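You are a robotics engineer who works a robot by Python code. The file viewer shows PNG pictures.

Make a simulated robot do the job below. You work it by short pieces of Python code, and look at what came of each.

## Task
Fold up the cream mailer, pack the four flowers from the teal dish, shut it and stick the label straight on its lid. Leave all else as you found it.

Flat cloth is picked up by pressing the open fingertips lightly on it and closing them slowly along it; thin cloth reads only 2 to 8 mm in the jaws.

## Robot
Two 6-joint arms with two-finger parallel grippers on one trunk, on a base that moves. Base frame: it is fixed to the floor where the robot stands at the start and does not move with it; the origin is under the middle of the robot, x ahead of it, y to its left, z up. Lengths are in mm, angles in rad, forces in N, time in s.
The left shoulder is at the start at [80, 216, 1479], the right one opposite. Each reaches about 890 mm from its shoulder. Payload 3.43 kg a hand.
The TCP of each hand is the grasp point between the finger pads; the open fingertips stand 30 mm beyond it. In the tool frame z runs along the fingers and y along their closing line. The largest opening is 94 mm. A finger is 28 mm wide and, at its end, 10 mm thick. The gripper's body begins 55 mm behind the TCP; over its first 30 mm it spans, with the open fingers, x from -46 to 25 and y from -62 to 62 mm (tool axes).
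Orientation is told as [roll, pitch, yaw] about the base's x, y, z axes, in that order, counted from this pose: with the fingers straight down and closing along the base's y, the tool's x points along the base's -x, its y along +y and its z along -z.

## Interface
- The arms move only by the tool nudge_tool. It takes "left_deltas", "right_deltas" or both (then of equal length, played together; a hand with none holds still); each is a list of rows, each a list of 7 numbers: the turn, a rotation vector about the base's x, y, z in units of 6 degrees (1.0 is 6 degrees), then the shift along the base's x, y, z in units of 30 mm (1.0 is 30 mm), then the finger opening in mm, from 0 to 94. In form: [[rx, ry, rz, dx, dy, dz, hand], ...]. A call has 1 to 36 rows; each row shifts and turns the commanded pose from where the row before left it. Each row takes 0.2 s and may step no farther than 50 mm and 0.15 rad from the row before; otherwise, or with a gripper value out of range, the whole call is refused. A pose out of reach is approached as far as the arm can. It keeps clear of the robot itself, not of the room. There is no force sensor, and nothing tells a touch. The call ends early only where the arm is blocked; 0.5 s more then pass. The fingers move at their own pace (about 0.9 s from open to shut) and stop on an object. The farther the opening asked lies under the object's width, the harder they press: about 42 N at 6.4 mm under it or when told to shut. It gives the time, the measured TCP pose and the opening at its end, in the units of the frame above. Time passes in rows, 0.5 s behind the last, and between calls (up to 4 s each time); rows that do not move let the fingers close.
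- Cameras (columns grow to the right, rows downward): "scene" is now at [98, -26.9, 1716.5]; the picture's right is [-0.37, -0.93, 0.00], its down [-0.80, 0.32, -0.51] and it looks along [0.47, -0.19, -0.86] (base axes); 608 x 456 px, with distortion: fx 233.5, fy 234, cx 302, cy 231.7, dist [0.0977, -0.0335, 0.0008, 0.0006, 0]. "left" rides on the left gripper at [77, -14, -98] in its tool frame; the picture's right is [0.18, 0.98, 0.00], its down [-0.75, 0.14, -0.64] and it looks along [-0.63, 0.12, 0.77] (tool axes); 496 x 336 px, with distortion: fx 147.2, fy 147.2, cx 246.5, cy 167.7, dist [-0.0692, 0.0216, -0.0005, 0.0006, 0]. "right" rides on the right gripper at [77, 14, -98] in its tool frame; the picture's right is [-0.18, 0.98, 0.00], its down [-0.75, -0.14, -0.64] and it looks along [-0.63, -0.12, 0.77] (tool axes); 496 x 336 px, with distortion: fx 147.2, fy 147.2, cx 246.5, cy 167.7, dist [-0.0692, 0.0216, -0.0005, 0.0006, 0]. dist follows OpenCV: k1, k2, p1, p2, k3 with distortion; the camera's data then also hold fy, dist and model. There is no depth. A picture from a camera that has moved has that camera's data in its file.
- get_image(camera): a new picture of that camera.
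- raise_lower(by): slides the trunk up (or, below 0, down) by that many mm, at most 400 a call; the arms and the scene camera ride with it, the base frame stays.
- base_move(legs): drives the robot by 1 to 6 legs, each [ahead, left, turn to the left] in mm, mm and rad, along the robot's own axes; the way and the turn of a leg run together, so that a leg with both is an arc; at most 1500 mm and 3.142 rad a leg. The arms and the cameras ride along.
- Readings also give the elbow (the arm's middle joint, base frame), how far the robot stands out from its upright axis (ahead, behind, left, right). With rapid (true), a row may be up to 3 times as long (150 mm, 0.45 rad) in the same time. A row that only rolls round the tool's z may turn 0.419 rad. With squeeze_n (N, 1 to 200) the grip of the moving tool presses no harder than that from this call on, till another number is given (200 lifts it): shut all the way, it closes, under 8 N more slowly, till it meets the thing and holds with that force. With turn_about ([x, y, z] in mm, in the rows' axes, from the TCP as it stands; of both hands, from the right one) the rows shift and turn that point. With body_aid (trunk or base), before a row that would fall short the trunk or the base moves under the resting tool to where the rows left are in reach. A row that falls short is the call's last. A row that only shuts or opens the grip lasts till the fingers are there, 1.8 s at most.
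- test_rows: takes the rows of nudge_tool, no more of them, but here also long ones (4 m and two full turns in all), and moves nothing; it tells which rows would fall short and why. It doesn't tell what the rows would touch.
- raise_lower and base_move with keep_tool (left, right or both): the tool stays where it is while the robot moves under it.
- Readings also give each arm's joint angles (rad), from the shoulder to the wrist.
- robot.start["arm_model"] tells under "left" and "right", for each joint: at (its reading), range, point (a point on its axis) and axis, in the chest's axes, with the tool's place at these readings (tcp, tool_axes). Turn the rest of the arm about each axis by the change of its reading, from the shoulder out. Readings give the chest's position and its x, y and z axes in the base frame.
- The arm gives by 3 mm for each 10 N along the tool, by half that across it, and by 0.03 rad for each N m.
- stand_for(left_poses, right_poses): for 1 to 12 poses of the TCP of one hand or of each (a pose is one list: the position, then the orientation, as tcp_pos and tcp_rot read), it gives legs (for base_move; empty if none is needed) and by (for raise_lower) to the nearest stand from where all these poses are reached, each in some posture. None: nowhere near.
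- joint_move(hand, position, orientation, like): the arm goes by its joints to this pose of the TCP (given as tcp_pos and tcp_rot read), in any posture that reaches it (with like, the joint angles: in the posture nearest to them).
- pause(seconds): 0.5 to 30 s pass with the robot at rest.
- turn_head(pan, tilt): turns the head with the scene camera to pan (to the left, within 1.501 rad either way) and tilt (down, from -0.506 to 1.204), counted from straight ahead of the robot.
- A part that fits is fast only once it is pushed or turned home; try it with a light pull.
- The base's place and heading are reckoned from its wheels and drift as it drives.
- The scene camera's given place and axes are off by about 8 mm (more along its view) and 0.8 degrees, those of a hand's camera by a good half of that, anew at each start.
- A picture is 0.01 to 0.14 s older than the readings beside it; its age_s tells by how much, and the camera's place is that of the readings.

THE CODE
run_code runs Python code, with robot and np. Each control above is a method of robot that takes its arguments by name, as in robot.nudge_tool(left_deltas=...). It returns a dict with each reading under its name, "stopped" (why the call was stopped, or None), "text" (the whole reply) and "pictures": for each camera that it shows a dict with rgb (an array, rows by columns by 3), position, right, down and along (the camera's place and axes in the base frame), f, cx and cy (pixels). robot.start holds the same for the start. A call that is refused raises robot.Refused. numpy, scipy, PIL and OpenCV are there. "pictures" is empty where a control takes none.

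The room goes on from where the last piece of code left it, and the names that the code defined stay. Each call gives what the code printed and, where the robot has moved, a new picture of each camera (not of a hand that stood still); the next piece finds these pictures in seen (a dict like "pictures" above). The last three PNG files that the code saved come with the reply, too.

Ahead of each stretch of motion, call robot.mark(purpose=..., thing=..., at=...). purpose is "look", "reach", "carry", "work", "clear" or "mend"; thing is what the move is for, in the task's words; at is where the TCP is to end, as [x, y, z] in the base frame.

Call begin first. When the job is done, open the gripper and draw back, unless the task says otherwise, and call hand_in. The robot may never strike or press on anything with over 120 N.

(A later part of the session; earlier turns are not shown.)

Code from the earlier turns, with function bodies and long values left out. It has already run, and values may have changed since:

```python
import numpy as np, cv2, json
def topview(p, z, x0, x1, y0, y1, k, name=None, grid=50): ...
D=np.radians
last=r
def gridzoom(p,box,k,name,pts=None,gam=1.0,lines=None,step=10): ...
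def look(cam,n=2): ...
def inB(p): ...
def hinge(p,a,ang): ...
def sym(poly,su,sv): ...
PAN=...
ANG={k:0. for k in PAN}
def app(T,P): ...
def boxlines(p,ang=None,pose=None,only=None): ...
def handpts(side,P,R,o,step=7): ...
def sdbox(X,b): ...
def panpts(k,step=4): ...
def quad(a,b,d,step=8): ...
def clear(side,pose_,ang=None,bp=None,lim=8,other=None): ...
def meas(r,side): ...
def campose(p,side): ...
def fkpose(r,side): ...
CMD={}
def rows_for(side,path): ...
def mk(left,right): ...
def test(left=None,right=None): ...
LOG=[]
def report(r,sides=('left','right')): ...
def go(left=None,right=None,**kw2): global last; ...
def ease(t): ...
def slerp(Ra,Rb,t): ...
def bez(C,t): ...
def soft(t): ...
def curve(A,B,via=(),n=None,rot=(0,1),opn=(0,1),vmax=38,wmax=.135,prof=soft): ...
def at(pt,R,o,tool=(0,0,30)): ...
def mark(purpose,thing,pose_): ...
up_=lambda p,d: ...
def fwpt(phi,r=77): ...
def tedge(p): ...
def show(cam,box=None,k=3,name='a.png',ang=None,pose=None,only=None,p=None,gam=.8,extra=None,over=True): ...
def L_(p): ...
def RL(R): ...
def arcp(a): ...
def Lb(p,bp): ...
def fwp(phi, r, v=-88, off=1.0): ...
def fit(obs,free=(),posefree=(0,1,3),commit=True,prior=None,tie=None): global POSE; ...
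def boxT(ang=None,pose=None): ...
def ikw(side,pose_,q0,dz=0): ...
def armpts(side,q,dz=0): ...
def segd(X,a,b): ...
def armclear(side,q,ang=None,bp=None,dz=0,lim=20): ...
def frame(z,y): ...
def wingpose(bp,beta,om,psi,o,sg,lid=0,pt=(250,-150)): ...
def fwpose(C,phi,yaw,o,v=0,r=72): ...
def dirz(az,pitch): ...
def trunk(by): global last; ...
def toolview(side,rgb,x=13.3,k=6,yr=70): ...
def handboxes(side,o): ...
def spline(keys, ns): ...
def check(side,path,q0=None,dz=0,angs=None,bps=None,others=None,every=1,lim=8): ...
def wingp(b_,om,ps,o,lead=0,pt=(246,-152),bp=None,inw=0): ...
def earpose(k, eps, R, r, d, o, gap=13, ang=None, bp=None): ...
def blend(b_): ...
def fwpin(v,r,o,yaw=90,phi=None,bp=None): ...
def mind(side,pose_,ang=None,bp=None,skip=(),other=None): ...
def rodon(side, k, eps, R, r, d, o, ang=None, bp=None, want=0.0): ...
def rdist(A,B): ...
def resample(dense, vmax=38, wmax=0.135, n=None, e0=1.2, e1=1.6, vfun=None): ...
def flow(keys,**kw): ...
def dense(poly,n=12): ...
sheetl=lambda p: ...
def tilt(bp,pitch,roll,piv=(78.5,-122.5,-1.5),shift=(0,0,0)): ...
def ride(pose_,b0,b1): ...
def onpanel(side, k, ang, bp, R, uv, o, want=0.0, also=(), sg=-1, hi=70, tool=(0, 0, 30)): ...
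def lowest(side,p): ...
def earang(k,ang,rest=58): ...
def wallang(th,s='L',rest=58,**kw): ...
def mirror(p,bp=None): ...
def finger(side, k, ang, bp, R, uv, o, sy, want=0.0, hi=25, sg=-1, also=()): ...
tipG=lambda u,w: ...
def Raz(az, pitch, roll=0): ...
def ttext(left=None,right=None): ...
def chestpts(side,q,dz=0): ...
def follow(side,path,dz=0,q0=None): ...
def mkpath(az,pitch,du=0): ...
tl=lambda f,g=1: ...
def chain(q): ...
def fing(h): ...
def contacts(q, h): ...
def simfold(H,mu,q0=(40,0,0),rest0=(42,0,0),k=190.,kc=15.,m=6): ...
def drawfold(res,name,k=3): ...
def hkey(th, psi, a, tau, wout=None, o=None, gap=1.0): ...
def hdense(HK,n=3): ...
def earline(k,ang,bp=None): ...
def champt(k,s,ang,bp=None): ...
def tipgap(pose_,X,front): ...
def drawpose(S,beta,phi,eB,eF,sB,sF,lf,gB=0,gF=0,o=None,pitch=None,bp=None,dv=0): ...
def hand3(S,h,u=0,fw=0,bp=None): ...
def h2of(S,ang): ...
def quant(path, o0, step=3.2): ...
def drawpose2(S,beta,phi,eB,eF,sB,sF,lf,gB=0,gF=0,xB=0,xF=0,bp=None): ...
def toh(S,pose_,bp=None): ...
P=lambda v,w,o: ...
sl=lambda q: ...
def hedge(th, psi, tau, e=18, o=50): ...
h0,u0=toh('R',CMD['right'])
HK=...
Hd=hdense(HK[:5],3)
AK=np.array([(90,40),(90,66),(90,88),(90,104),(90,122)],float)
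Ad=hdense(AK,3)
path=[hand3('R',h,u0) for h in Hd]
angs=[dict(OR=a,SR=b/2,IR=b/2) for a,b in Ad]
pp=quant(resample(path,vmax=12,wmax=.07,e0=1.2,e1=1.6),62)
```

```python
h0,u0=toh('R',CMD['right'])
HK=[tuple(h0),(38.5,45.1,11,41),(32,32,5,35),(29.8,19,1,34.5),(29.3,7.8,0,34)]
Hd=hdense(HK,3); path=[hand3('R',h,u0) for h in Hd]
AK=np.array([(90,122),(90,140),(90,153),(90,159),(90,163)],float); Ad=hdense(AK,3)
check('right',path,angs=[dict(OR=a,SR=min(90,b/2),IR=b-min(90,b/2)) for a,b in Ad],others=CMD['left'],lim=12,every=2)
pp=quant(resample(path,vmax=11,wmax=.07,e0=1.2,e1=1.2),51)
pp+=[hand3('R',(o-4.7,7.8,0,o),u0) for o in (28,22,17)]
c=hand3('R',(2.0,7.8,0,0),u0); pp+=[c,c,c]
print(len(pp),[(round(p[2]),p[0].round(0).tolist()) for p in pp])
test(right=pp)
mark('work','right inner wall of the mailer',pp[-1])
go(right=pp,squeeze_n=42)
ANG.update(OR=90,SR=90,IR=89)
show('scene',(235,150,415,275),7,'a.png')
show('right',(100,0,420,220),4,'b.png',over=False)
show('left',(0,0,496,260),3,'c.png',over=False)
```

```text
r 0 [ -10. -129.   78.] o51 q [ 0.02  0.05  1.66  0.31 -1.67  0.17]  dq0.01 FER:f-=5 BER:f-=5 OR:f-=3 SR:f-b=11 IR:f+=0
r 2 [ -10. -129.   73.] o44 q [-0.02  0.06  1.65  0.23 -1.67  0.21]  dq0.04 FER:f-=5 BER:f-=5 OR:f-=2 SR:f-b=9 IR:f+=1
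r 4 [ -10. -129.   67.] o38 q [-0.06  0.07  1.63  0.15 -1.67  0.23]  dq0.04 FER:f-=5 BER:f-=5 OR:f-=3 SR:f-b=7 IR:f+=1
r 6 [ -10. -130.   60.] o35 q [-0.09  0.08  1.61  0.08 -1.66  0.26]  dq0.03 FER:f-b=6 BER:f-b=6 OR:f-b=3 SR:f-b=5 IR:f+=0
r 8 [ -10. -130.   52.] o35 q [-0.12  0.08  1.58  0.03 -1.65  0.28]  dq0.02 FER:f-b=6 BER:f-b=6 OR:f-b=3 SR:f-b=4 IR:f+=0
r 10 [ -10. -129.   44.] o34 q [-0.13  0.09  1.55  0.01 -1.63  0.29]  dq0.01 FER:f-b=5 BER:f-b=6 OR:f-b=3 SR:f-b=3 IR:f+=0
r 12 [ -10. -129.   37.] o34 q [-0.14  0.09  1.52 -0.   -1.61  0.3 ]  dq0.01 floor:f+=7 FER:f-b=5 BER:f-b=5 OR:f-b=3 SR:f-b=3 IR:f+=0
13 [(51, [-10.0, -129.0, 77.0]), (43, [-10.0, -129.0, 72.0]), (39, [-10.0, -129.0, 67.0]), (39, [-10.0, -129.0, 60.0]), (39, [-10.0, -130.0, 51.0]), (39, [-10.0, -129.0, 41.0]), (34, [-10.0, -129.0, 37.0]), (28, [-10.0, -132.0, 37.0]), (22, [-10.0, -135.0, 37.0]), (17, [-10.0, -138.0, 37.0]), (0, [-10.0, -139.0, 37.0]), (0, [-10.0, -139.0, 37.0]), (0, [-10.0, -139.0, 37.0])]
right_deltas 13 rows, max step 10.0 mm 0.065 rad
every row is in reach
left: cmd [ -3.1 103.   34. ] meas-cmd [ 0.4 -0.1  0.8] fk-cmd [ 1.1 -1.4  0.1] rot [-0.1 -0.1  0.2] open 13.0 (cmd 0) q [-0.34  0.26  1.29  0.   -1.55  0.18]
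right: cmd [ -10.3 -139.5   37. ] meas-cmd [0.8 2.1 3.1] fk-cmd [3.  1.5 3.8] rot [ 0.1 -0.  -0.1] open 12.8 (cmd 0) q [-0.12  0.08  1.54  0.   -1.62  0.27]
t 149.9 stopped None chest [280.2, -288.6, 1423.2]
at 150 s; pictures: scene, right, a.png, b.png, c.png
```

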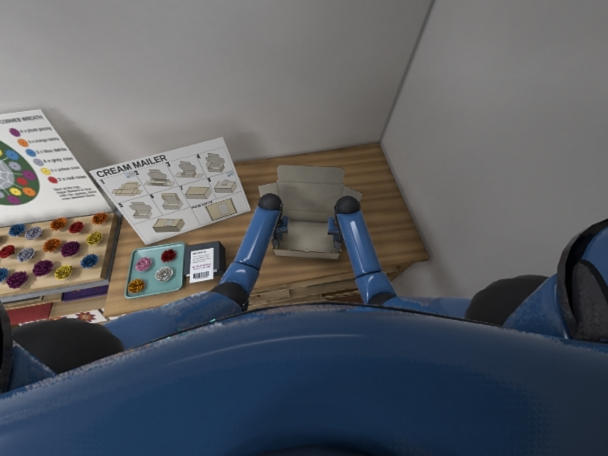

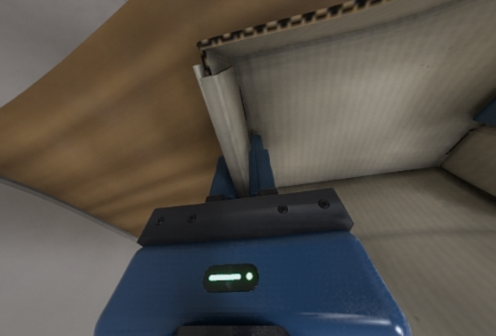

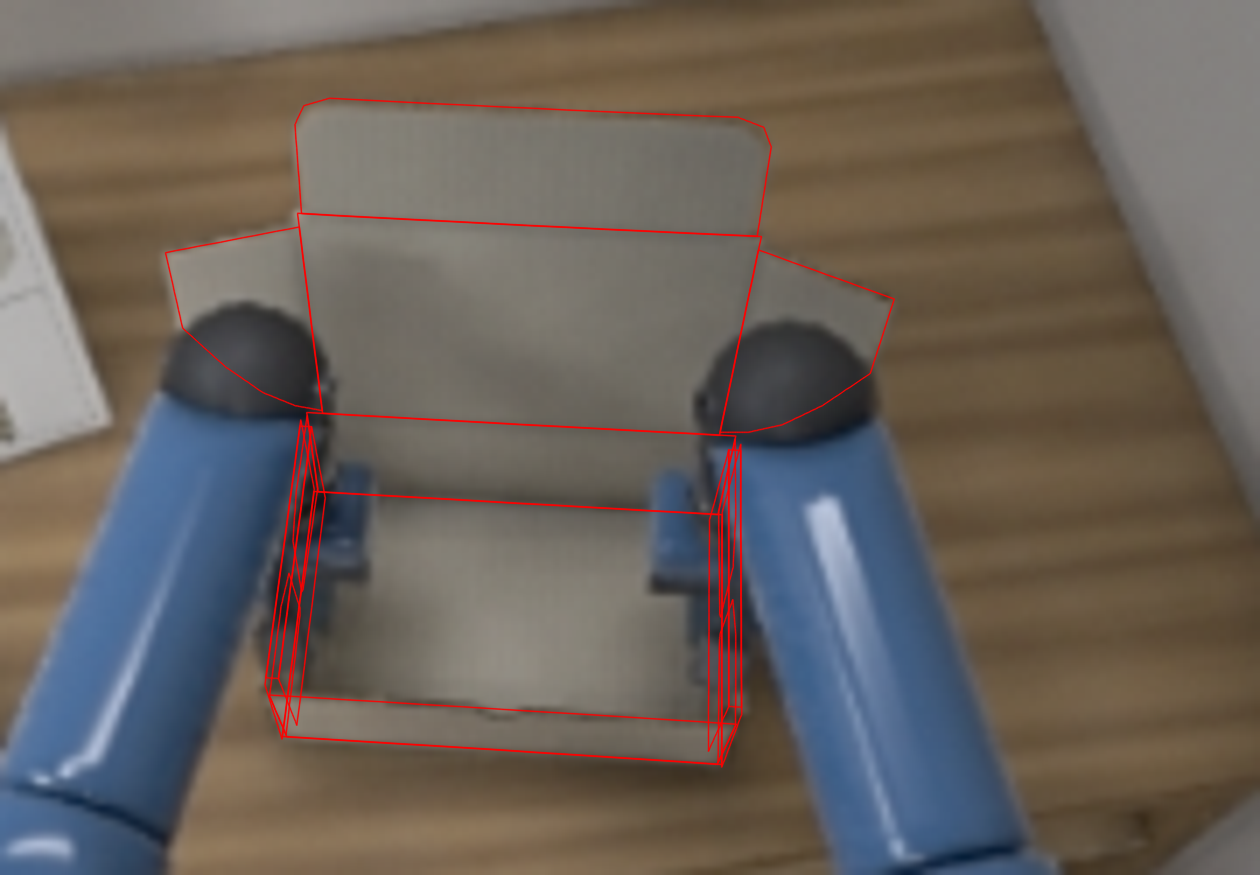

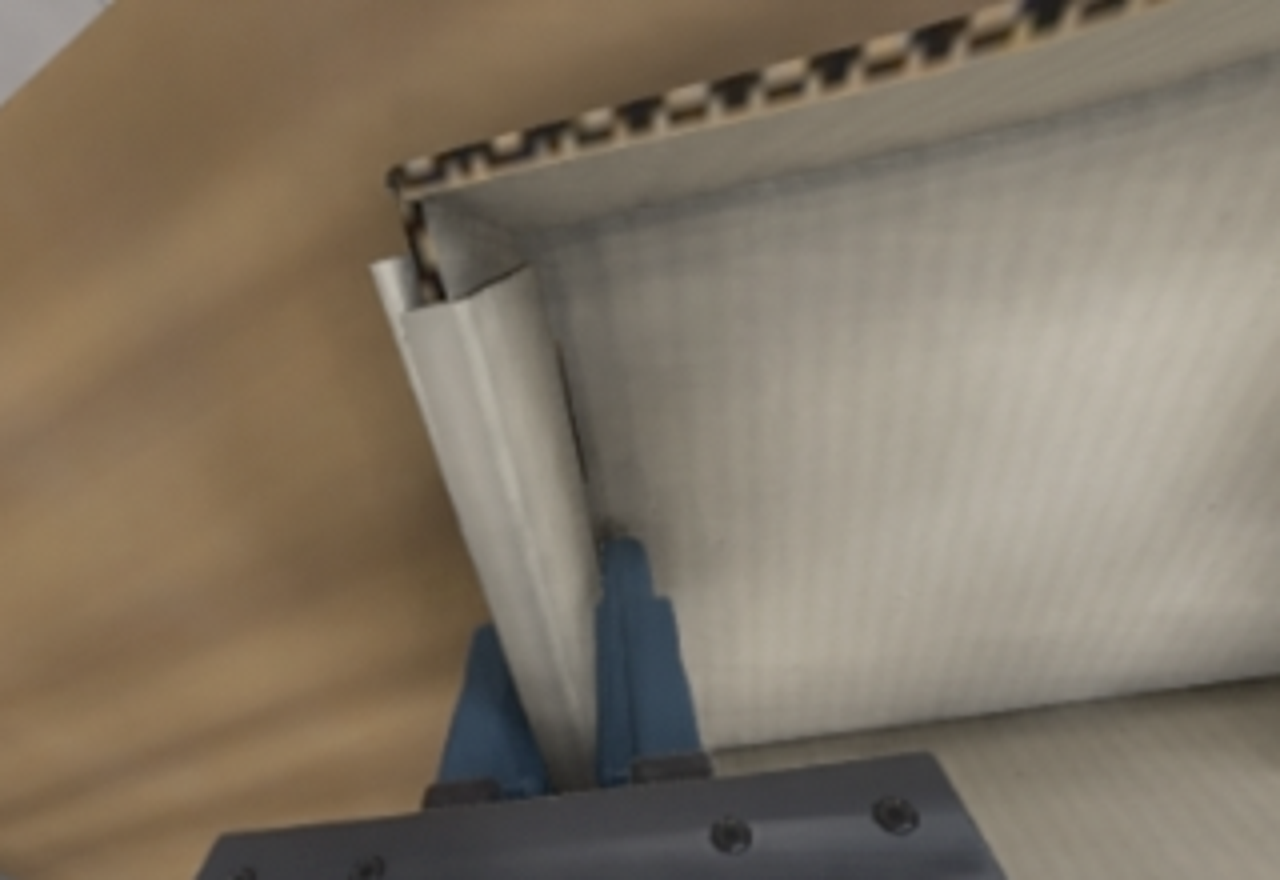

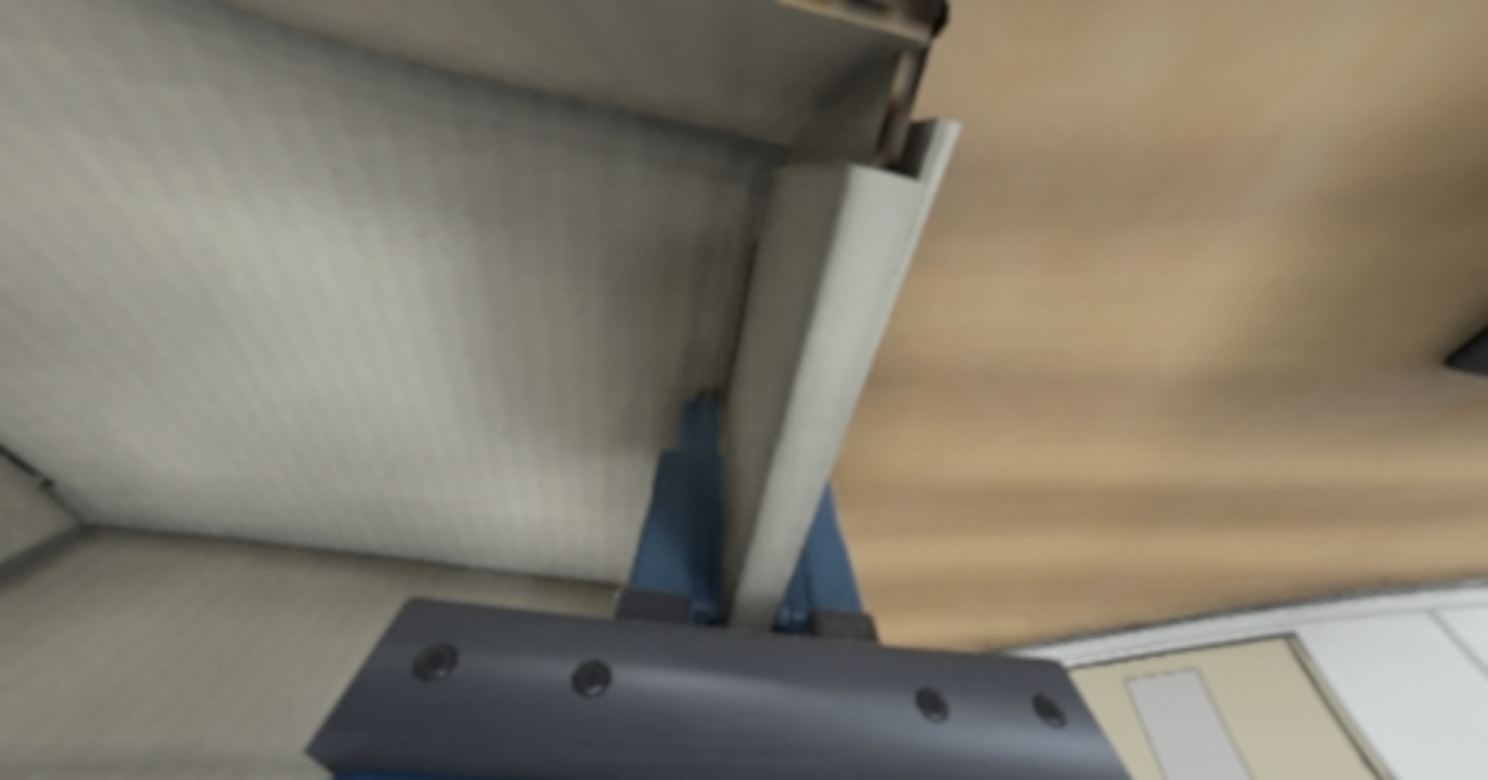

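```python
print(last['text'][:900])
c1=hand3('R',(2.5,5.5,0,0),u0); c2=hand3('R',(2.5,3.6,0,0),u0)
mark('work','right inner wall of the mailer',c2)
go(right=[c1,c2,c2],squeeze_n=14)
show('right',(100,0,420,220),4,'b.png',over=False)
show('left',(0,100,124,220),8,'c.png',over=False)
```

```text
t: 149.9
left_tcp_pos: [728.0, -53.9, 835.6]
left_tcp_rot: [-0.001, -0.002, 0.188]
left_opening: 13.0
left_joint angles: [-0.342, 0.264, 0.0, 1.286, 0.0, -1.548, 0.18]
left_elbow: [411.3, -55.8, 1083.5]
right_tcp_pos: [773.4, -289.9, 841.0]
right_tcp_rot: [0.001, 0.0, 0.192]
right_opening: 12.8
right_joint angles: [-0.115, 0.084, 0.0, 1.543, 0.0, -1.623, 0.272]
right_elbow: [488.7, -434.7, 1067.3]
right joints allow a turn about the tool's z of: [2.618, -3.142]
trunk travel left (down, up): [-756.0, 84.0]
robot x, y, heading: [279.6, -292.3, 0.351]
stands out: [549.0, 376.0, 347.0, 368.0]
chest position: [280.2, -288.6, 1423.2]
chest axes: [[0.9391, 0.3436, 0.0005], [-0.3436, 0.9391, -0.0007], [-0.0007, 0.0005, 1.0]]
head pan, tilt: [-0.099, 1.101]
left: cmd [ -3.1 103.   34. ] meas-cmd [ 0.1 -0.5  1. ] fk-cmd [-1.1  0.3  0.4] rot [ 0.1 -0.   0.3] open 13.0 (cmd 0) q [-0.34  0.26  1.28 -0.   -1.55  0.18]
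right: cmd [ -10.3 -139.    32.8] meas-cmd [1.1 0.9 7.3] fk-cmd [1.3 0.9 7.1] rot [ 0.1 -0.1 -0.1] open 13.6 (cmd 0) q [-0.12  0.09  1.53 -0.   -1.62  0.27]
t 150.6 stopped None chest [277.9, -289.0, 1424.1]
at 151 s; pictures: scene, b.png, c.png
```

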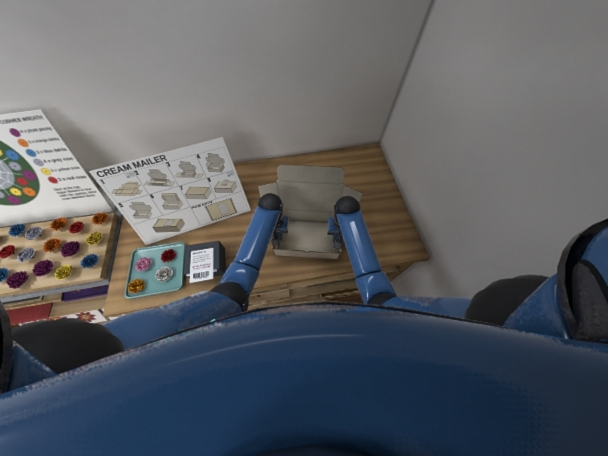

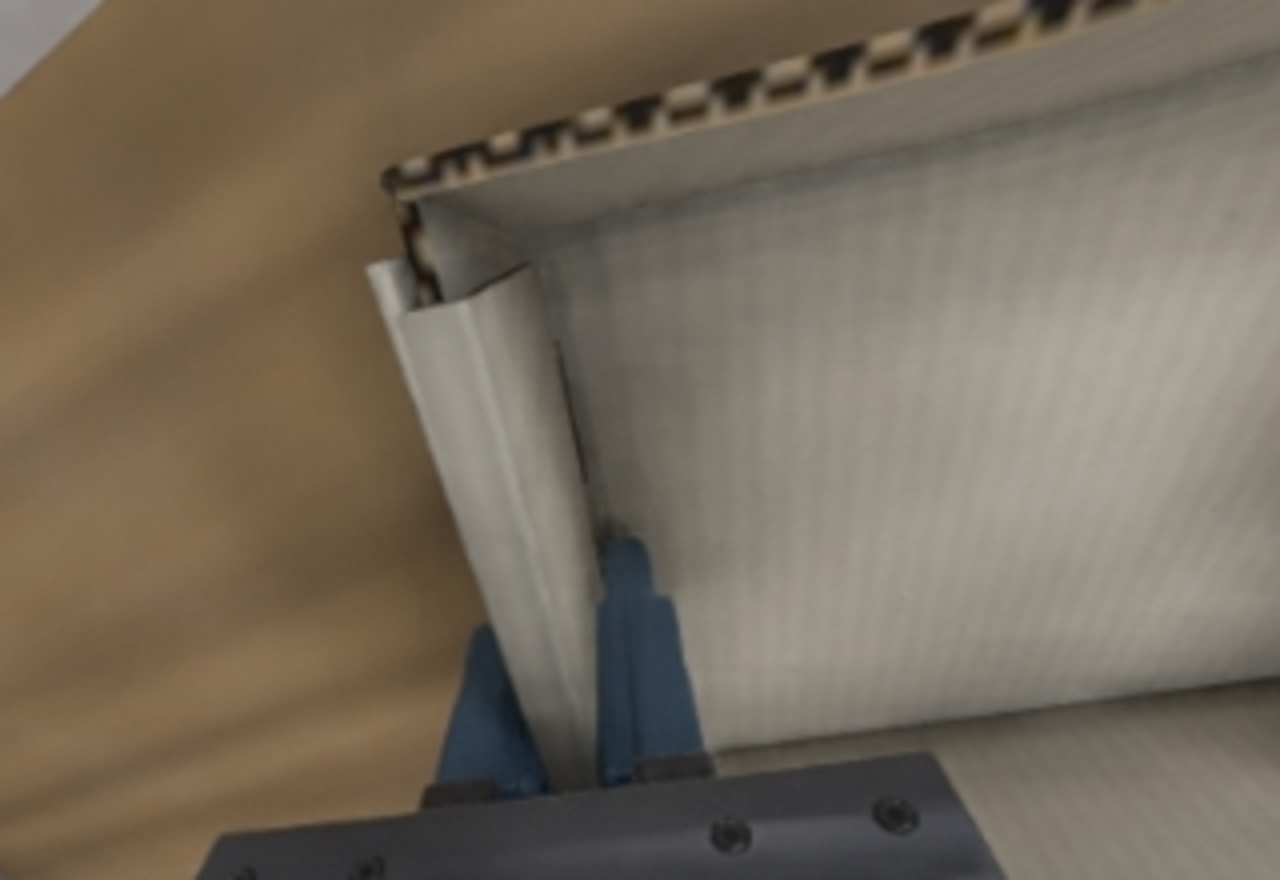

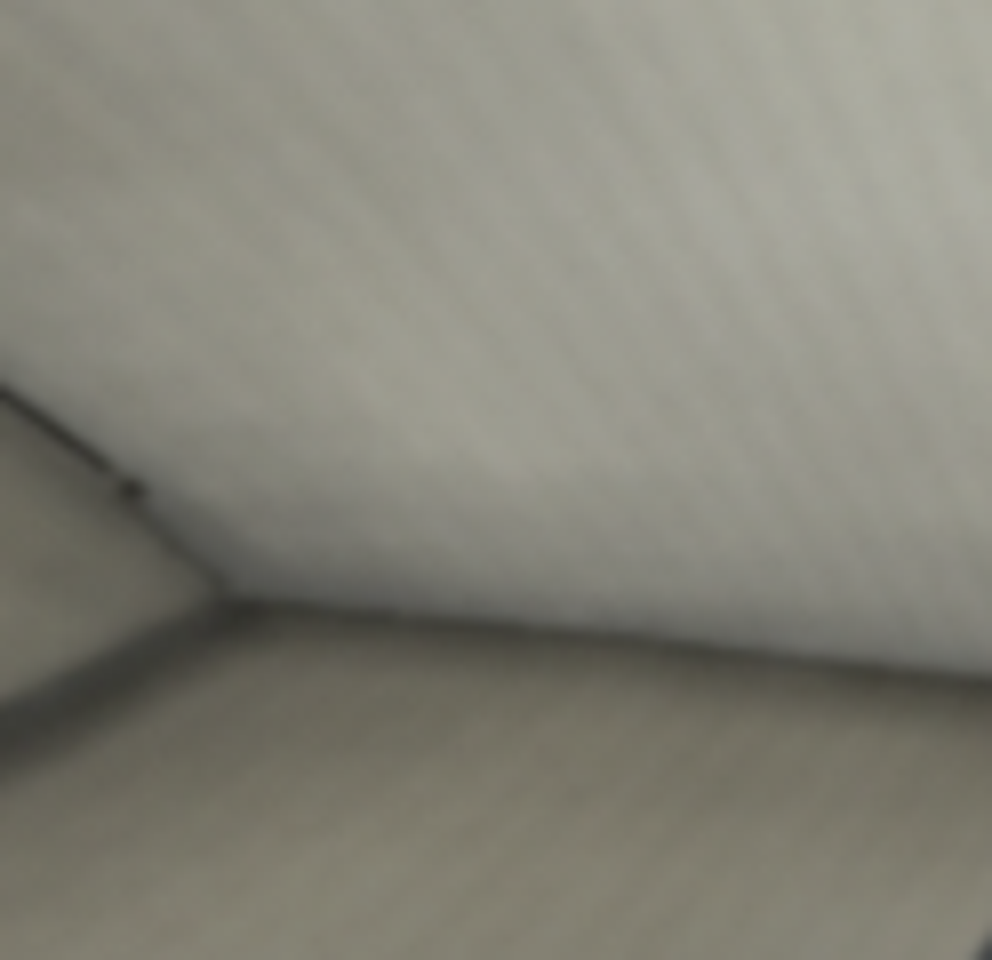

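```python
ps=look('scene',8)
gridzoom(ps,(110,225,240,310),10,'a.png')
topview(inB(ps),20,-300,60,240,700,2.5,'b.png')
gridzoom(ps,(85,130,255,250),8,'c.png')
for k in ['lid','tuck','WL','WR','FW']: print(k,PAN[k])
```

```text
lid ('BW', (156.5, 0, 0), (0, -1, 0), array([[ 156.5, -111. ,    0. ],
       [ 310. , -111. ,    0. ],
       [ 310. ,  111. ,    0. ],
       [ 156.5,  111. ,    0. ]]))
tuck ('lid', (310, 0, 0), (0, -1, 0), array([[ 310., -109.,    0.],
       [ 365., -107.,    0.],
       [ 376., -102.,    0.],
       [ 381.,  -90.,    0.],
       [ 381.,   90.,    0.],
       [ 376.,  102.,    0.],
       [ 365.,  107.,    0.],
       [ 310.,  109.,    0.]]))
WL ('lid', (0, 111, 0), (1, 0, 0), array([[159., 111.,   0.],
       [162., 126.,   0.],
       [172., 143.,   0.],
       [192., 161.,   0.],
       [222., 180.,   0.],
       [278., 180.,   0.],
       [301., 111.,   0.]]))
WR ('lid', (0, -111, 0), (-1, 0, 0), array([[ 159., -111.,    0.],
       [ 162., -126.,    0.],
       [ 172., -143.,    0.],
       [ 192., -161.,    0.],
       [ 222., -180.,    0.],
       [ 278., -180.,    0.],
       [ 301., -111.,    0.]]))
FW ('floor', (-78.5, 0, 0), (0, 1, 0), array([[ -78.5, -120. ,    0. ],
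       [-155.5, -120. ,    0. ],
       [-155.5,  120. ,    0. ],
       [ -78.5,  120. ,    0. ]]))
at 151 s; pictures: a.png, b.png, c.png
```

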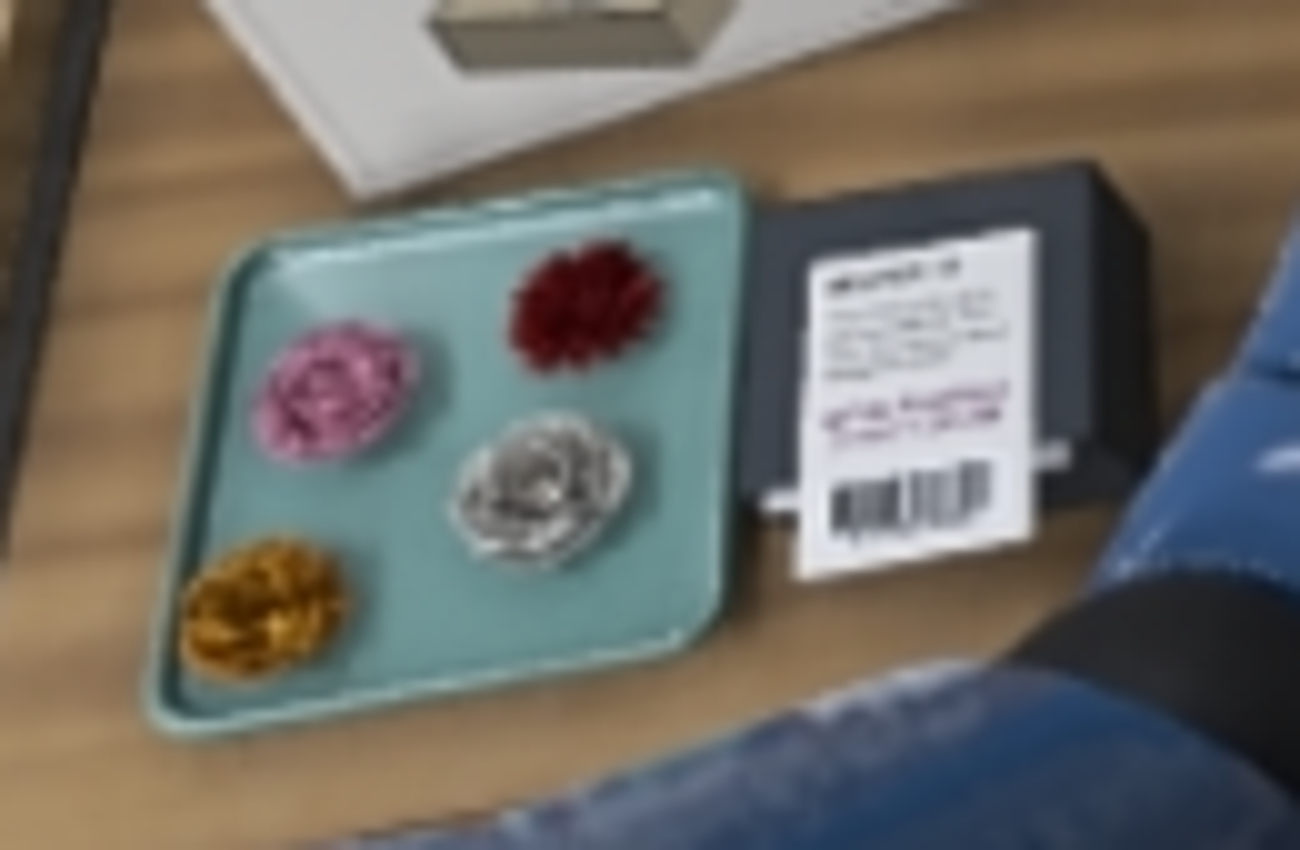

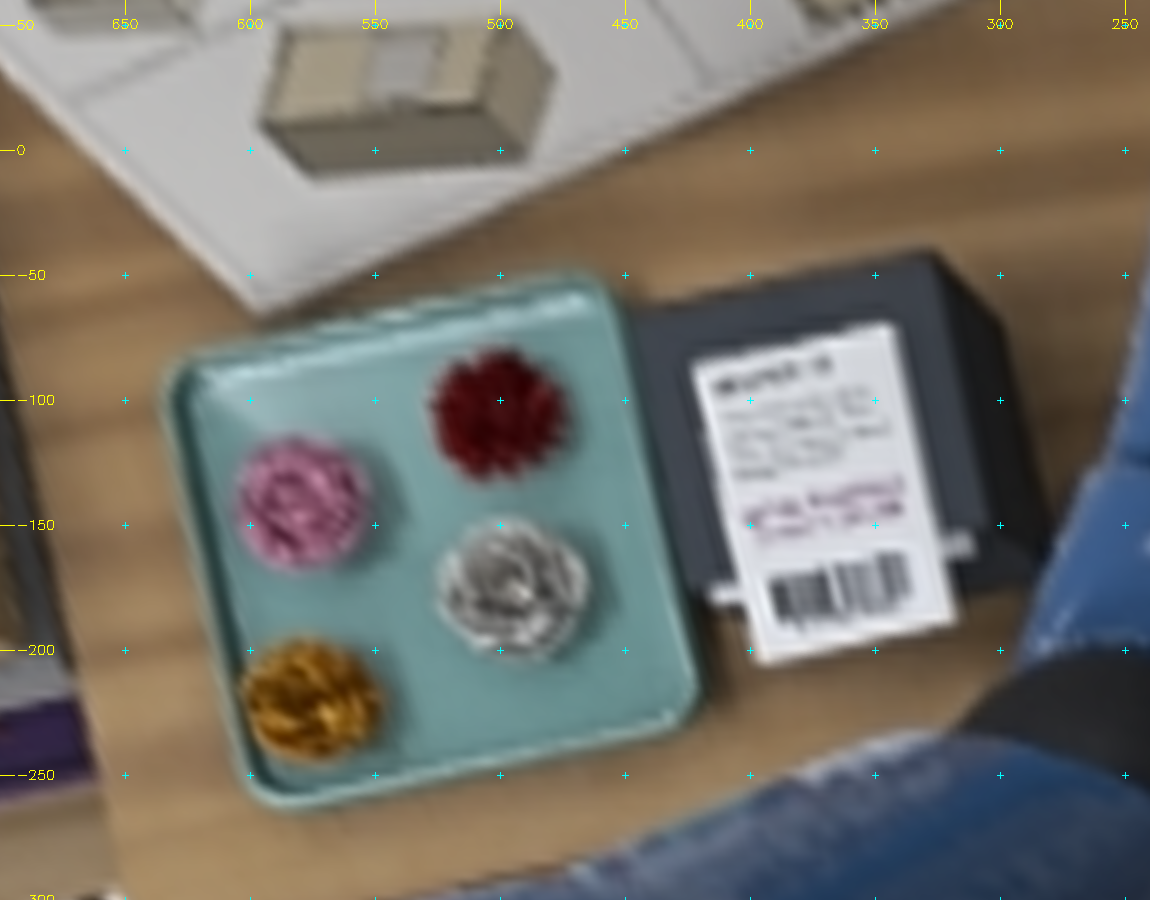

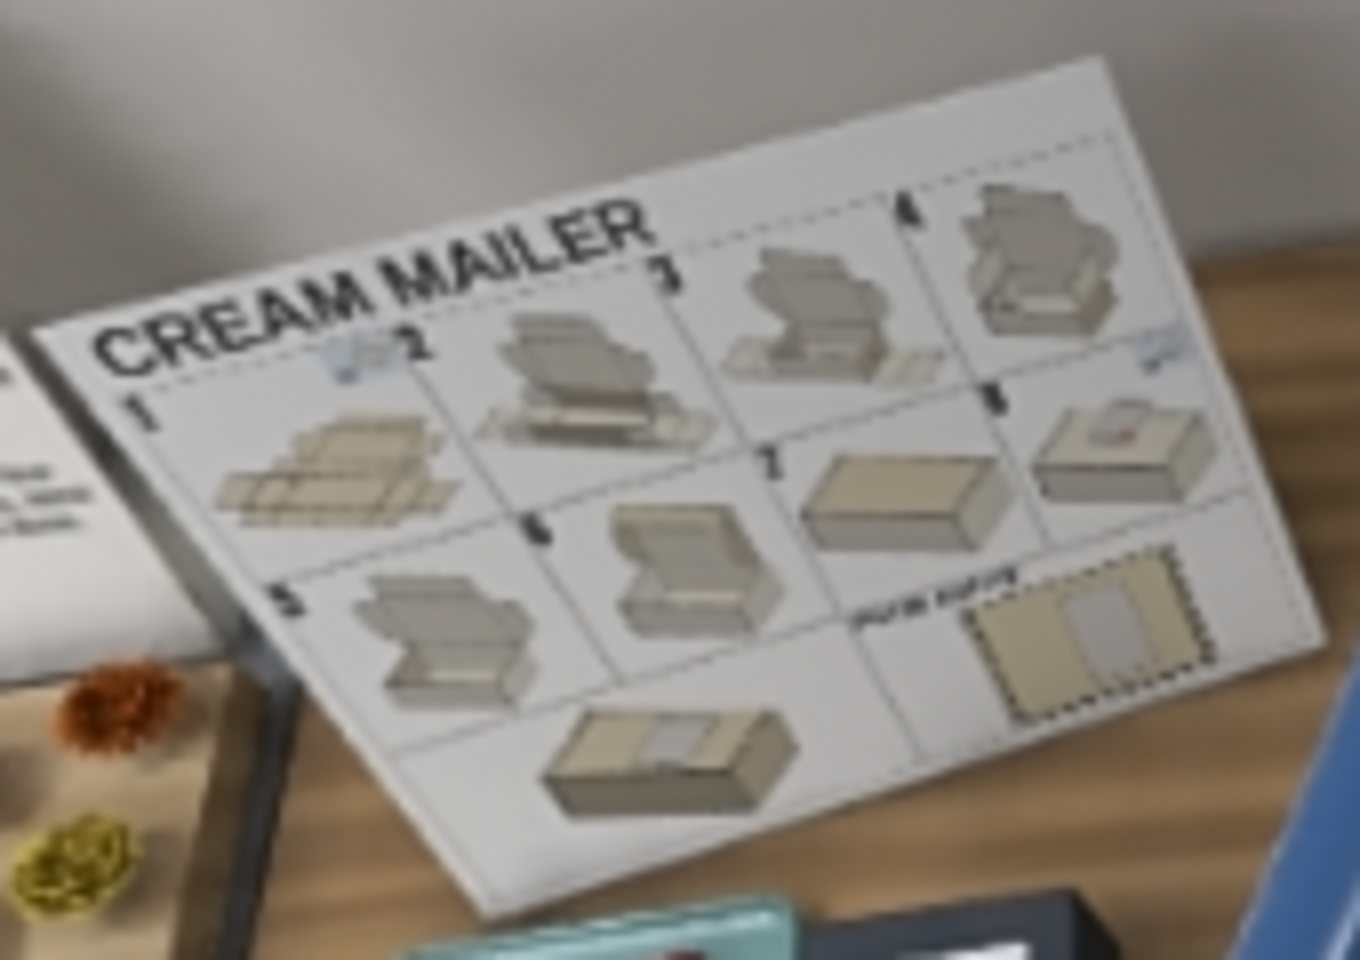

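```python
c=[hand3('R',(2.5,7,0,0),u0),hand3('R',(16,8.5,0,26),u0),hand3('R',(19.5,9.5,0,26),u0)]
mark('clear','right side wall of the mailer',c[-1])
go(right=c)
show('right',(100,0,420,220),4,'b.png',over=False)
show('left',(0,100,124,220),8,'c.png',over=False)
show('scene',(235,150,415,275),7,'a.png')
```

```text
left: cmd [ -3.1 103.   34. ] meas-cmd [ 0.6 -0.3  0.6] fk-cmd [-0.3 -0.6  0.2] rot [ 0.1 -0.   0.1] open 13.0 (cmd 0) q [-0.34  0.26  1.29  0.   -1.55  0.18]
right: cmd [ -10.2 -135.    38.8] meas-cmd [ 2.3 -0.9 -0.2] fk-cmd [ 2.3 -0.4  0.6] rot [-0.2  0.1  0.1] open 26.7 (cmd 26) q [-0.12  0.09  1.53  0.   -1.62  0.28]
t 151.9 stopped None chest [279.9, -289.3, 1423.9]
at 152 s; pictures: scene, right, b.png, c.png, a.png
```

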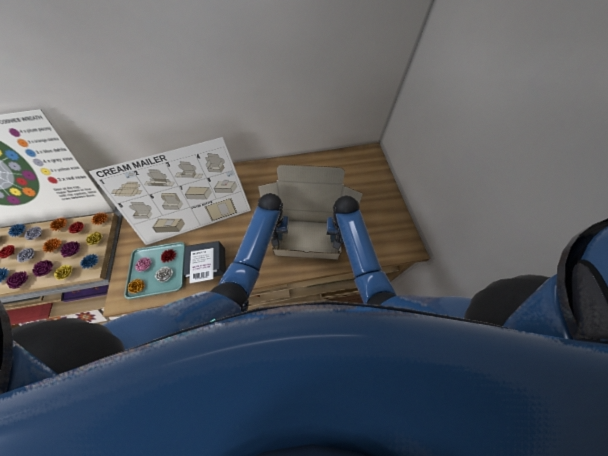

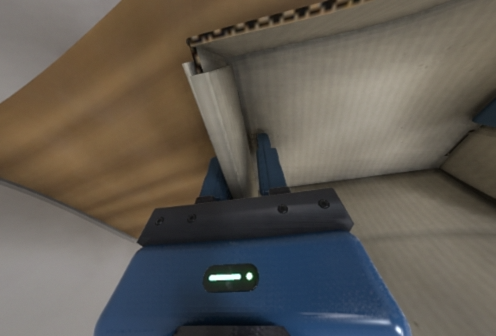

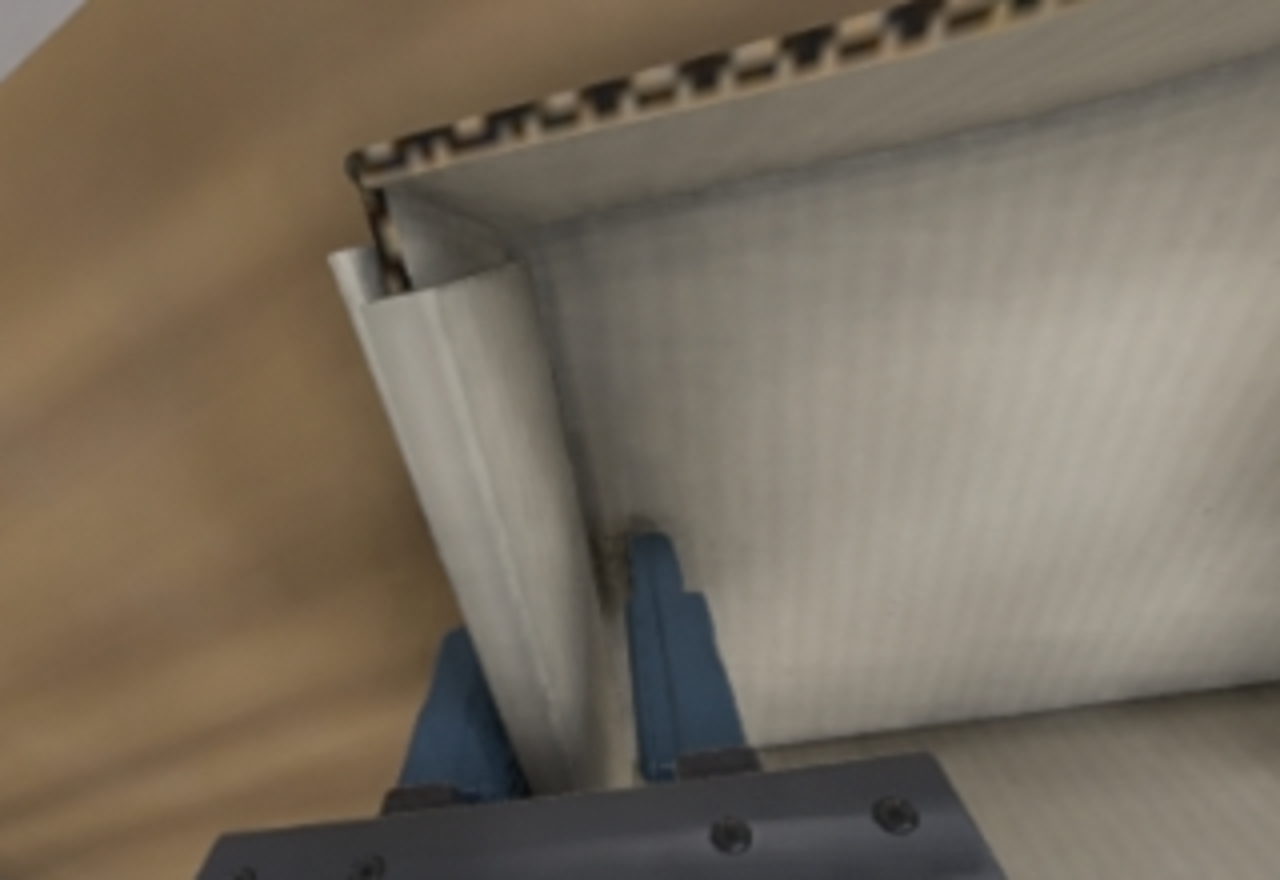

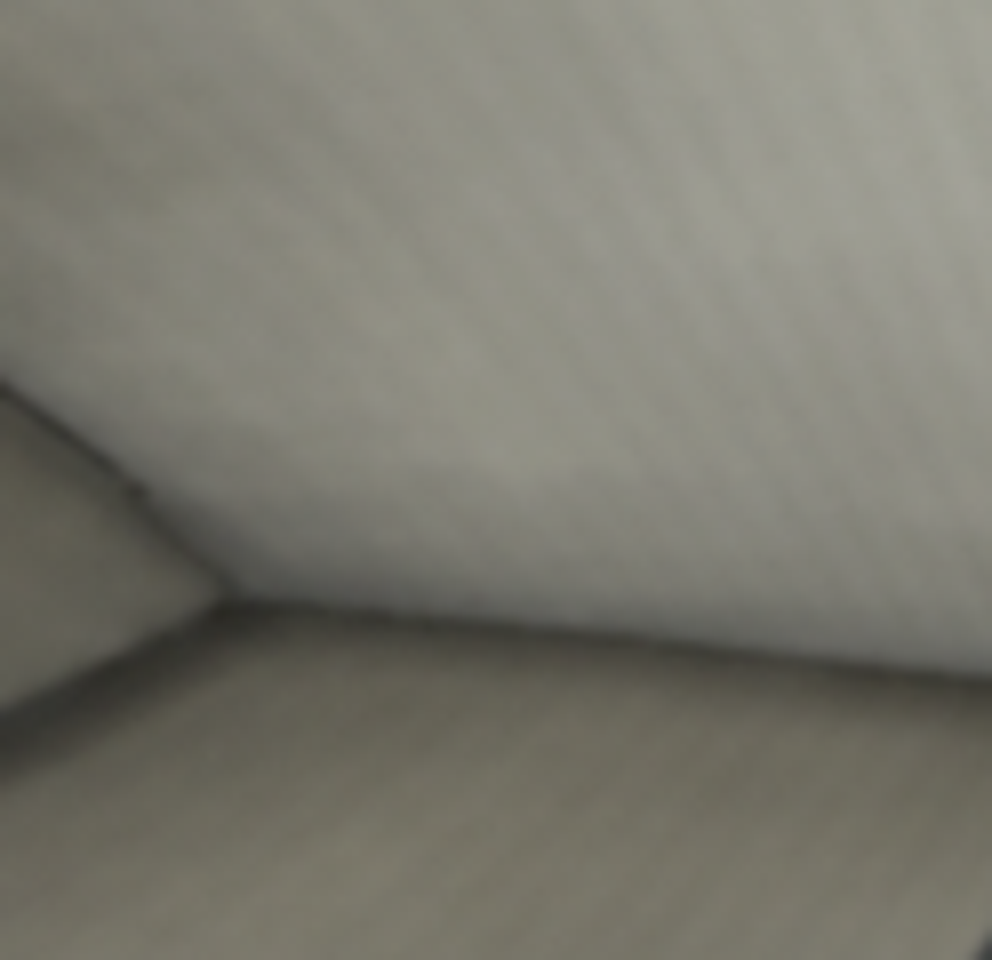

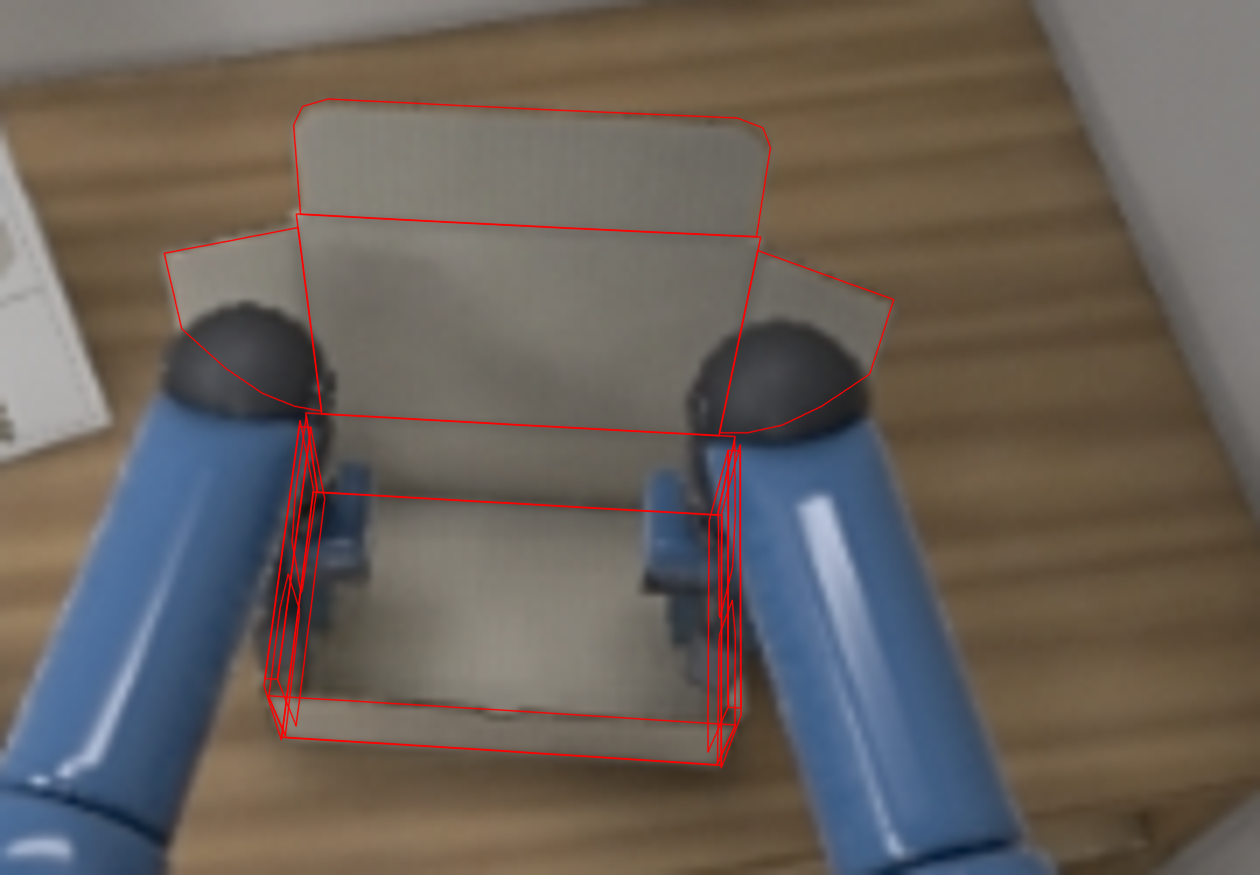

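```python
def wg(S,lid,phi,chi,o,s0=119,d0=45,back=0,out=0,bp=None,bw=None):
    sg=1 if S=='L' else -1; a={'lid':lid,'W'+S:phi}
    if bw is not None: a['BW']=bw
    T=boxT(a,bp)['W'+S]; c,s=np.cos(D(chi)),np.sin(D(chi))
    z=-np.array([c,sg*s,0]); x=np.array([-s,sg*c,0]); R=T[:3,:3]@np.stack([x,np.cross(z,x),z],1)
    return (app(T,[156.5+s0,sg*(111+d0+out),0])-back*R[:,2],R,o)
ANG.update(WR=0,WL=0,lid=-1,BW=85)
for chi in (15,25):
  for dz in (0,70):
    print('chi',chi,'dz',dz)
    for S,side in (('L','left'),('R','right')):
        ks=[(-1,0),(3,25),(6,50),(8,75),(10,93),(25,93),(42,93),(60,93)]
        path=[wg(S,-1,0,chi,30,back=50)]+[wg(S,l,p,chi,0) for l,p in ks]
        angs=[dict(lid=l,WL=p,WR=p) for l,p in [ks[0]]+ks]
        check(side,path,dz=dz,angs=angs,lim=6)
```

```text
chi 15 dz 0
l 0 [100. 148. 244.] o30 q [-0.12  0.67  1.27  0.29 -2.01 -1.48] ERR 7 dq1.65 
l 1 [ 95. 135. 196.] o0 q [-0.15  0.62  1.2   0.28 -1.91 -1.49]  dq0.09 WL:f-b=-3
l 2 [ 67. 132. 197.] o0 q [-0.16  0.44  1.52  0.25 -1.87 -1.04]  dq0.45 WL:f+b=-3
l 3 [ 45. 120. 196.] o0 q [-0.22  0.3   1.72  0.16 -1.79 -0.59]  dq0.46 WL:f+b=-3
l 4 [ 32. 103. 194.] o0 q [-0.31  0.23  1.81  0.02 -1.73 -0.1 ]  dq0.48 WL:f-b=-3
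l 5 [ 26.  89. 192.] o0 q [-0.39  0.21  1.83 -0.09 -1.7   0.26]  dq0.36 WL:f-b=-3
l 6 [ -2.  90. 174.] o0 q [-0.45 -0.02  1.97 -0.18 -1.36  0.33]  dq0.33 WL:f+b=-3
l 7 [-27.  91. 146.] o0 q [-0.52 -0.23  1.95 -0.38 -0.88  0.53]  dq0.48 WL:f-b=-3
l 8 [-42.  91. 109.] o0 q [-0.59 -0.31  1.72 -1.11 -0.47  1.27]  dq0.74 WL:f-b=-3
r 0 [  91. -190.  244.] o30 q [ 0.16  0.48  1.6   0.32 -2.01 -1.39] ERR 45 dq1.67 
r 1 [  87. -177.  196.] o0 q [ 0.13  0.42  1.53  0.3  -2.01 -1.4 ] ERR 8 dq0.07 WR:f-b=-3
r 2 [  59. -172.  197.] o0 q [ 0.1   0.26  1.79  0.25 -1.95 -0.97]  dq0.43 WR:f-b=-3
r 3 [  38. -160.  196.] o0 q [ 0.03  0.14  1.95  0.14 -1.84 -0.51]  dq0.46 WR:f+b=-3
r 4 [  25. -142.  194.] o0 q [-0.09  0.07  2.02 -0.01 -1.78 -0.02]  dq0.49 WR:f+b=-3
r 5 [  20. -128.  192.] o0 q [-0.18  0.06  2.02 -0.13 -1.75  0.35]  dq0.37 WR:f+b=-3
r 6 [  -8. -127.  174.] o0 q [-0.27 -0.17  2.12 -0.26 -1.39  0.46]  dq0.36 WR:f+b=-3
r 7 [ -32. -126.  146.] o0 q [-0.4  -0.37  2.06 -0.56 -0.95  0.77]  dq0.45 WR:f-b=-3
r 8 [ -48. -126.  109.] o0 q [-0.54 -0.44  1.8  -1.27 -0.7   1.51]  dq0.74 WR:f+b=-3
chi 15 dz 70
l 0 [100. 148. 244.] o30 q [-0.12  0.63  1.11  0.27 -1.85 -1.53]  dq1.71 
l 1 [ 95. 135. 196.] o0 q [-0.15  0.62  0.99  0.26 -1.71 -1.55]  dq0.14 WL:f-b=-3
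l 2 [ 67. 132. 197.] o0 q [-0.16  0.4   1.35  0.24 -1.67 -1.09]  dq0.45 WL:f+b=-3
l 3 [ 45. 120. 196.] o0 q [-0.22  0.26  1.56  0.15 -1.58 -0.62]  dq0.48 WL:f+b=-3
l 4 [ 32. 103. 194.] o0 q [-0.31  0.18  1.64  0.02 -1.52 -0.1 ]  dq0.51 WL:f-b=-3
l 5 [ 26.  89. 192.] o0 q [-0.39  0.16  1.66 -0.09 -1.49  0.28]  dq0.39 WL:f-b=-3
l 6 [ -2.  90. 174.] o0 q [-0.45 -0.05  1.77 -0.19 -1.15  0.37]  dq0.34 WL:f+b=-3
l 7 [-27.  91. 146.] o0 q [-0.52 -0.21  1.71 -0.47 -0.68  0.66]  dq0.46 WL:f-b=-3
l 8 [-42.  91. 109.] o0 q [-0.59 -0.24  1.43 -1.57 -0.41  1.78]  dq1.12 WL:f-b=-3
r 0 [  91. -190.  244.] o30 q [ 0.15  0.42  1.46  0.29 -1.97 -1.45]  dq1.73 
r 1 [  87. -177.  196.] o0 q [ 0.13  0.39  1.36  0.27 -1.84 -1.47]  dq0.14 WR:f-b=-3
r 2 [  59. -172.  197.] o0 q [ 0.1   0.21  1.63  0.24 -1.75 -1.02]  dq0.44 WR:f-b=-3
r 3 [  38. -160.  196.] o0 q [ 0.03  0.08  1.79  0.14 -1.63 -0.54]  dq0.48 WR:f+b=-3
r 4 [  25. -142.  194.] o0 q [-0.09  0.02  1.85 -0.01 -1.56 -0.02]  dq0.53 WR:f+b=-3
r 5 [  20. -128.  192.] o0 q [-0.18  0.    1.85 -0.13 -1.53  0.38]  dq0.40 WR:f+b=-3
r 6 [  -8. -127.  174.] o0 q [-0.27 -0.2   1.92 -0.28 -1.17  0.52]  dq0.36 WR:f+b=-3
r 7 [ -32. -126.  146.] o0 q [-0.4  -0.35  1.82 -0.67 -0.77  0.93]  dq0.41 WR:f-b=-3
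r 8 [ -48. -126.  109.] o0 q [-0.54 -0.36  1.51 -1.53 -0.66  1.85]  dq0.91 WR:f+b=-3
chi 25 dz 0
l 0 [100. 156. 241.] o30 q [-0.05  0.66  1.23  0.47 -2.   -1.48]  dq1.66 
l 1 [ 95. 135. 196.] o0 q [-0.09  0.62  1.16  0.45 -1.89 -1.5 ]  dq0.11 WL:f-b=-3
l 2 [ 67. 132. 197.] o0 q [-0.1   0.39  1.55  0.41 -1.79 -1.06]  dq0.44 WL:f+b=-3
l 3 [ 45. 120. 196.] o0 q [-0.17  0.22  1.79  0.27 -1.65 -0.61]  dq0.45 WL:f+b=-3
l 4 [ 32. 103. 194.] o0 q [-0.31  0.13  1.89  0.04 -1.54 -0.11]  dq0.51 WL:f-b=-3
l 5 [ 26.  89. 192.] o0 q [-0.42  0.11  1.9  -0.15 -1.51  0.28]  dq0.39 WL:f-b=-3
l 6 [ -2.  90. 174.] o0 q [-0.48 -0.1   1.98 -0.27 -1.14  0.39]  dq0.37 WL:f+b=-3
l 7 [-27.  91. 146.] o0 q [-0.55 -0.27  1.89 -0.61 -0.67  0.75]  dq0.47 WL:f-b=-3
l 8 [-42.  91. 109.] o0 q [-0.61 -0.3   1.6  -1.72 -0.47  1.87]  dq1.13 WL:f-b=-3
r 0 [  91. -198.  241.] o30 q [ 0.24  0.47  1.57  0.51 -2.01 -1.38] ERR 33 dq1.66 
r 1 [  87. -177.  196.] o0 q [ 0.2   0.41  1.51  0.48 -2.   -1.4 ]  dq0.06 WR:f-b=-3
r 2 [  59. -172.  197.] o0 q [ 0.17  0.21  1.82  0.41 -1.85 -0.99]  dq0.41 WR:f-b=-3
r 3 [  38. -160.  196.] o0 q [ 0.08  0.05  2.01  0.25 -1.68 -0.55]  dq0.45 WR:f+b=-3
r 4 [  25. -142.  194.] o0 q [-0.09 -0.03  2.09 -0.   -1.57 -0.02]  dq0.53 WR:f+b=-3
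r 5 [  20. -128.  192.] o0 q [-0.22 -0.04  2.08 -0.21 -1.55  0.39]  dq0.41 WR:f+b=-3
r 6 [  -8. -127.  174.] o0 q [-0.32 -0.26  2.12 -0.39 -1.17  0.56]  dq0.38 WR:f+b=-3
r 7 [ -32. -126.  146.] o0 q [-0.46 -0.41  1.99 -0.84 -0.79  1.04]  dq0.48 WR:f-b=-3
r 8 [ -48. -126.  109.] o0 q [-0.58 -0.42  1.68 -1.65 -0.75  1.88]  dq0.85 WR:f+b=-3
chi 25 dz 70
l 0 [100. 156. 241.] o30 q [-0.05  0.64  1.05  0.44 -1.82 -1.58]  dq1.75 
l 1 [ 95. 135. 196.] o0 q [-0.09  0.62  0.94  0.43 -1.69 -1.6 ]  dq0.13 WL:f-b=-3
l 2 [ 67. 132. 197.] o0 q [-0.1   0.36  1.38  0.4  -1.6  -1.15]  dq0.45 WL:f+b=-3
l 3 [ 45. 120. 196.] o0 q [-0.17  0.18  1.62  0.27 -1.44 -0.67]  dq0.47 WL:f+b=-3
l 4 [ 32. 103. 194.] o0 q [-0.31  0.09  1.72  0.04 -1.33 -0.12]  dq0.55 WL:f-b=-3
l 5 [ 26.  89. 192.] o0 q [-0.42  0.07  1.73 -0.16 -1.3   0.32]  dq0.43 WL:f-b=-3
l 6 [ -2.  90. 174.] o0 q [-0.48 -0.12  1.77 -0.31 -0.92  0.47]  dq0.37 WL:f+b=-3
l 7 [-27.  91. 146.] o0 q [-0.55 -0.24  1.64 -0.83 -0.5   1.01]  dq0.54 WL:f-b=-3
l 8 [-42.  91. 109.] o0 q [-0.61 -0.2   1.27 -2.11 -0.55  2.32]  dq1.31 WL:f-b=-3
r 0 [  91. -198.  241.] o30 q [ 0.24  0.41  1.43  0.46 -1.94 -1.48]  dq1.76 
r 1 [  87. -177.  196.] o0 q [ 0.2   0.38  1.33  0.45 -1.81 -1.5 ]  dq0.13 WR:f-b=-3
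r 2 [  59. -172.  197.] o0 q [ 0.17  0.16  1.66  0.4  -1.66 -1.08]  dq0.42 WR:f-b=-3
r 3 [  38. -160.  196.] o0 q [ 0.08 -0.    1.84  0.25 -1.47 -0.6 ]  dq0.48 WR:f+b=-3
r 4 [  25. -142.  194.] o0 q [-0.09 -0.08  1.91 -0.   -1.34 -0.02]  dq0.58 WR:f+b=-3
r 5 [  20. -128.  192.] o0 q [-0.22 -0.09  1.9  -0.21 -1.34  0.43]  dq0.45 WR:f+b=-3
r 6 [  -8. -127.  174.] o0 q [-0.32 -0.27  1.91 -0.43 -0.97  0.66]  dq0.37 WR:f+b=-3
r 7 [ -32. -126.  146.] o0 q [-0.46 -0.37  1.74 -1.03 -0.66  1.29]  dq0.63 WR:f-b=-3
r 8 [ -48. -126.  109.] o0 q [-0.58 -0.31  1.35 -1.87 -0.79  2.19]  dq0.90 WR:f+b=-3
at 152 s; pictures: none, as the robot has not moved
```

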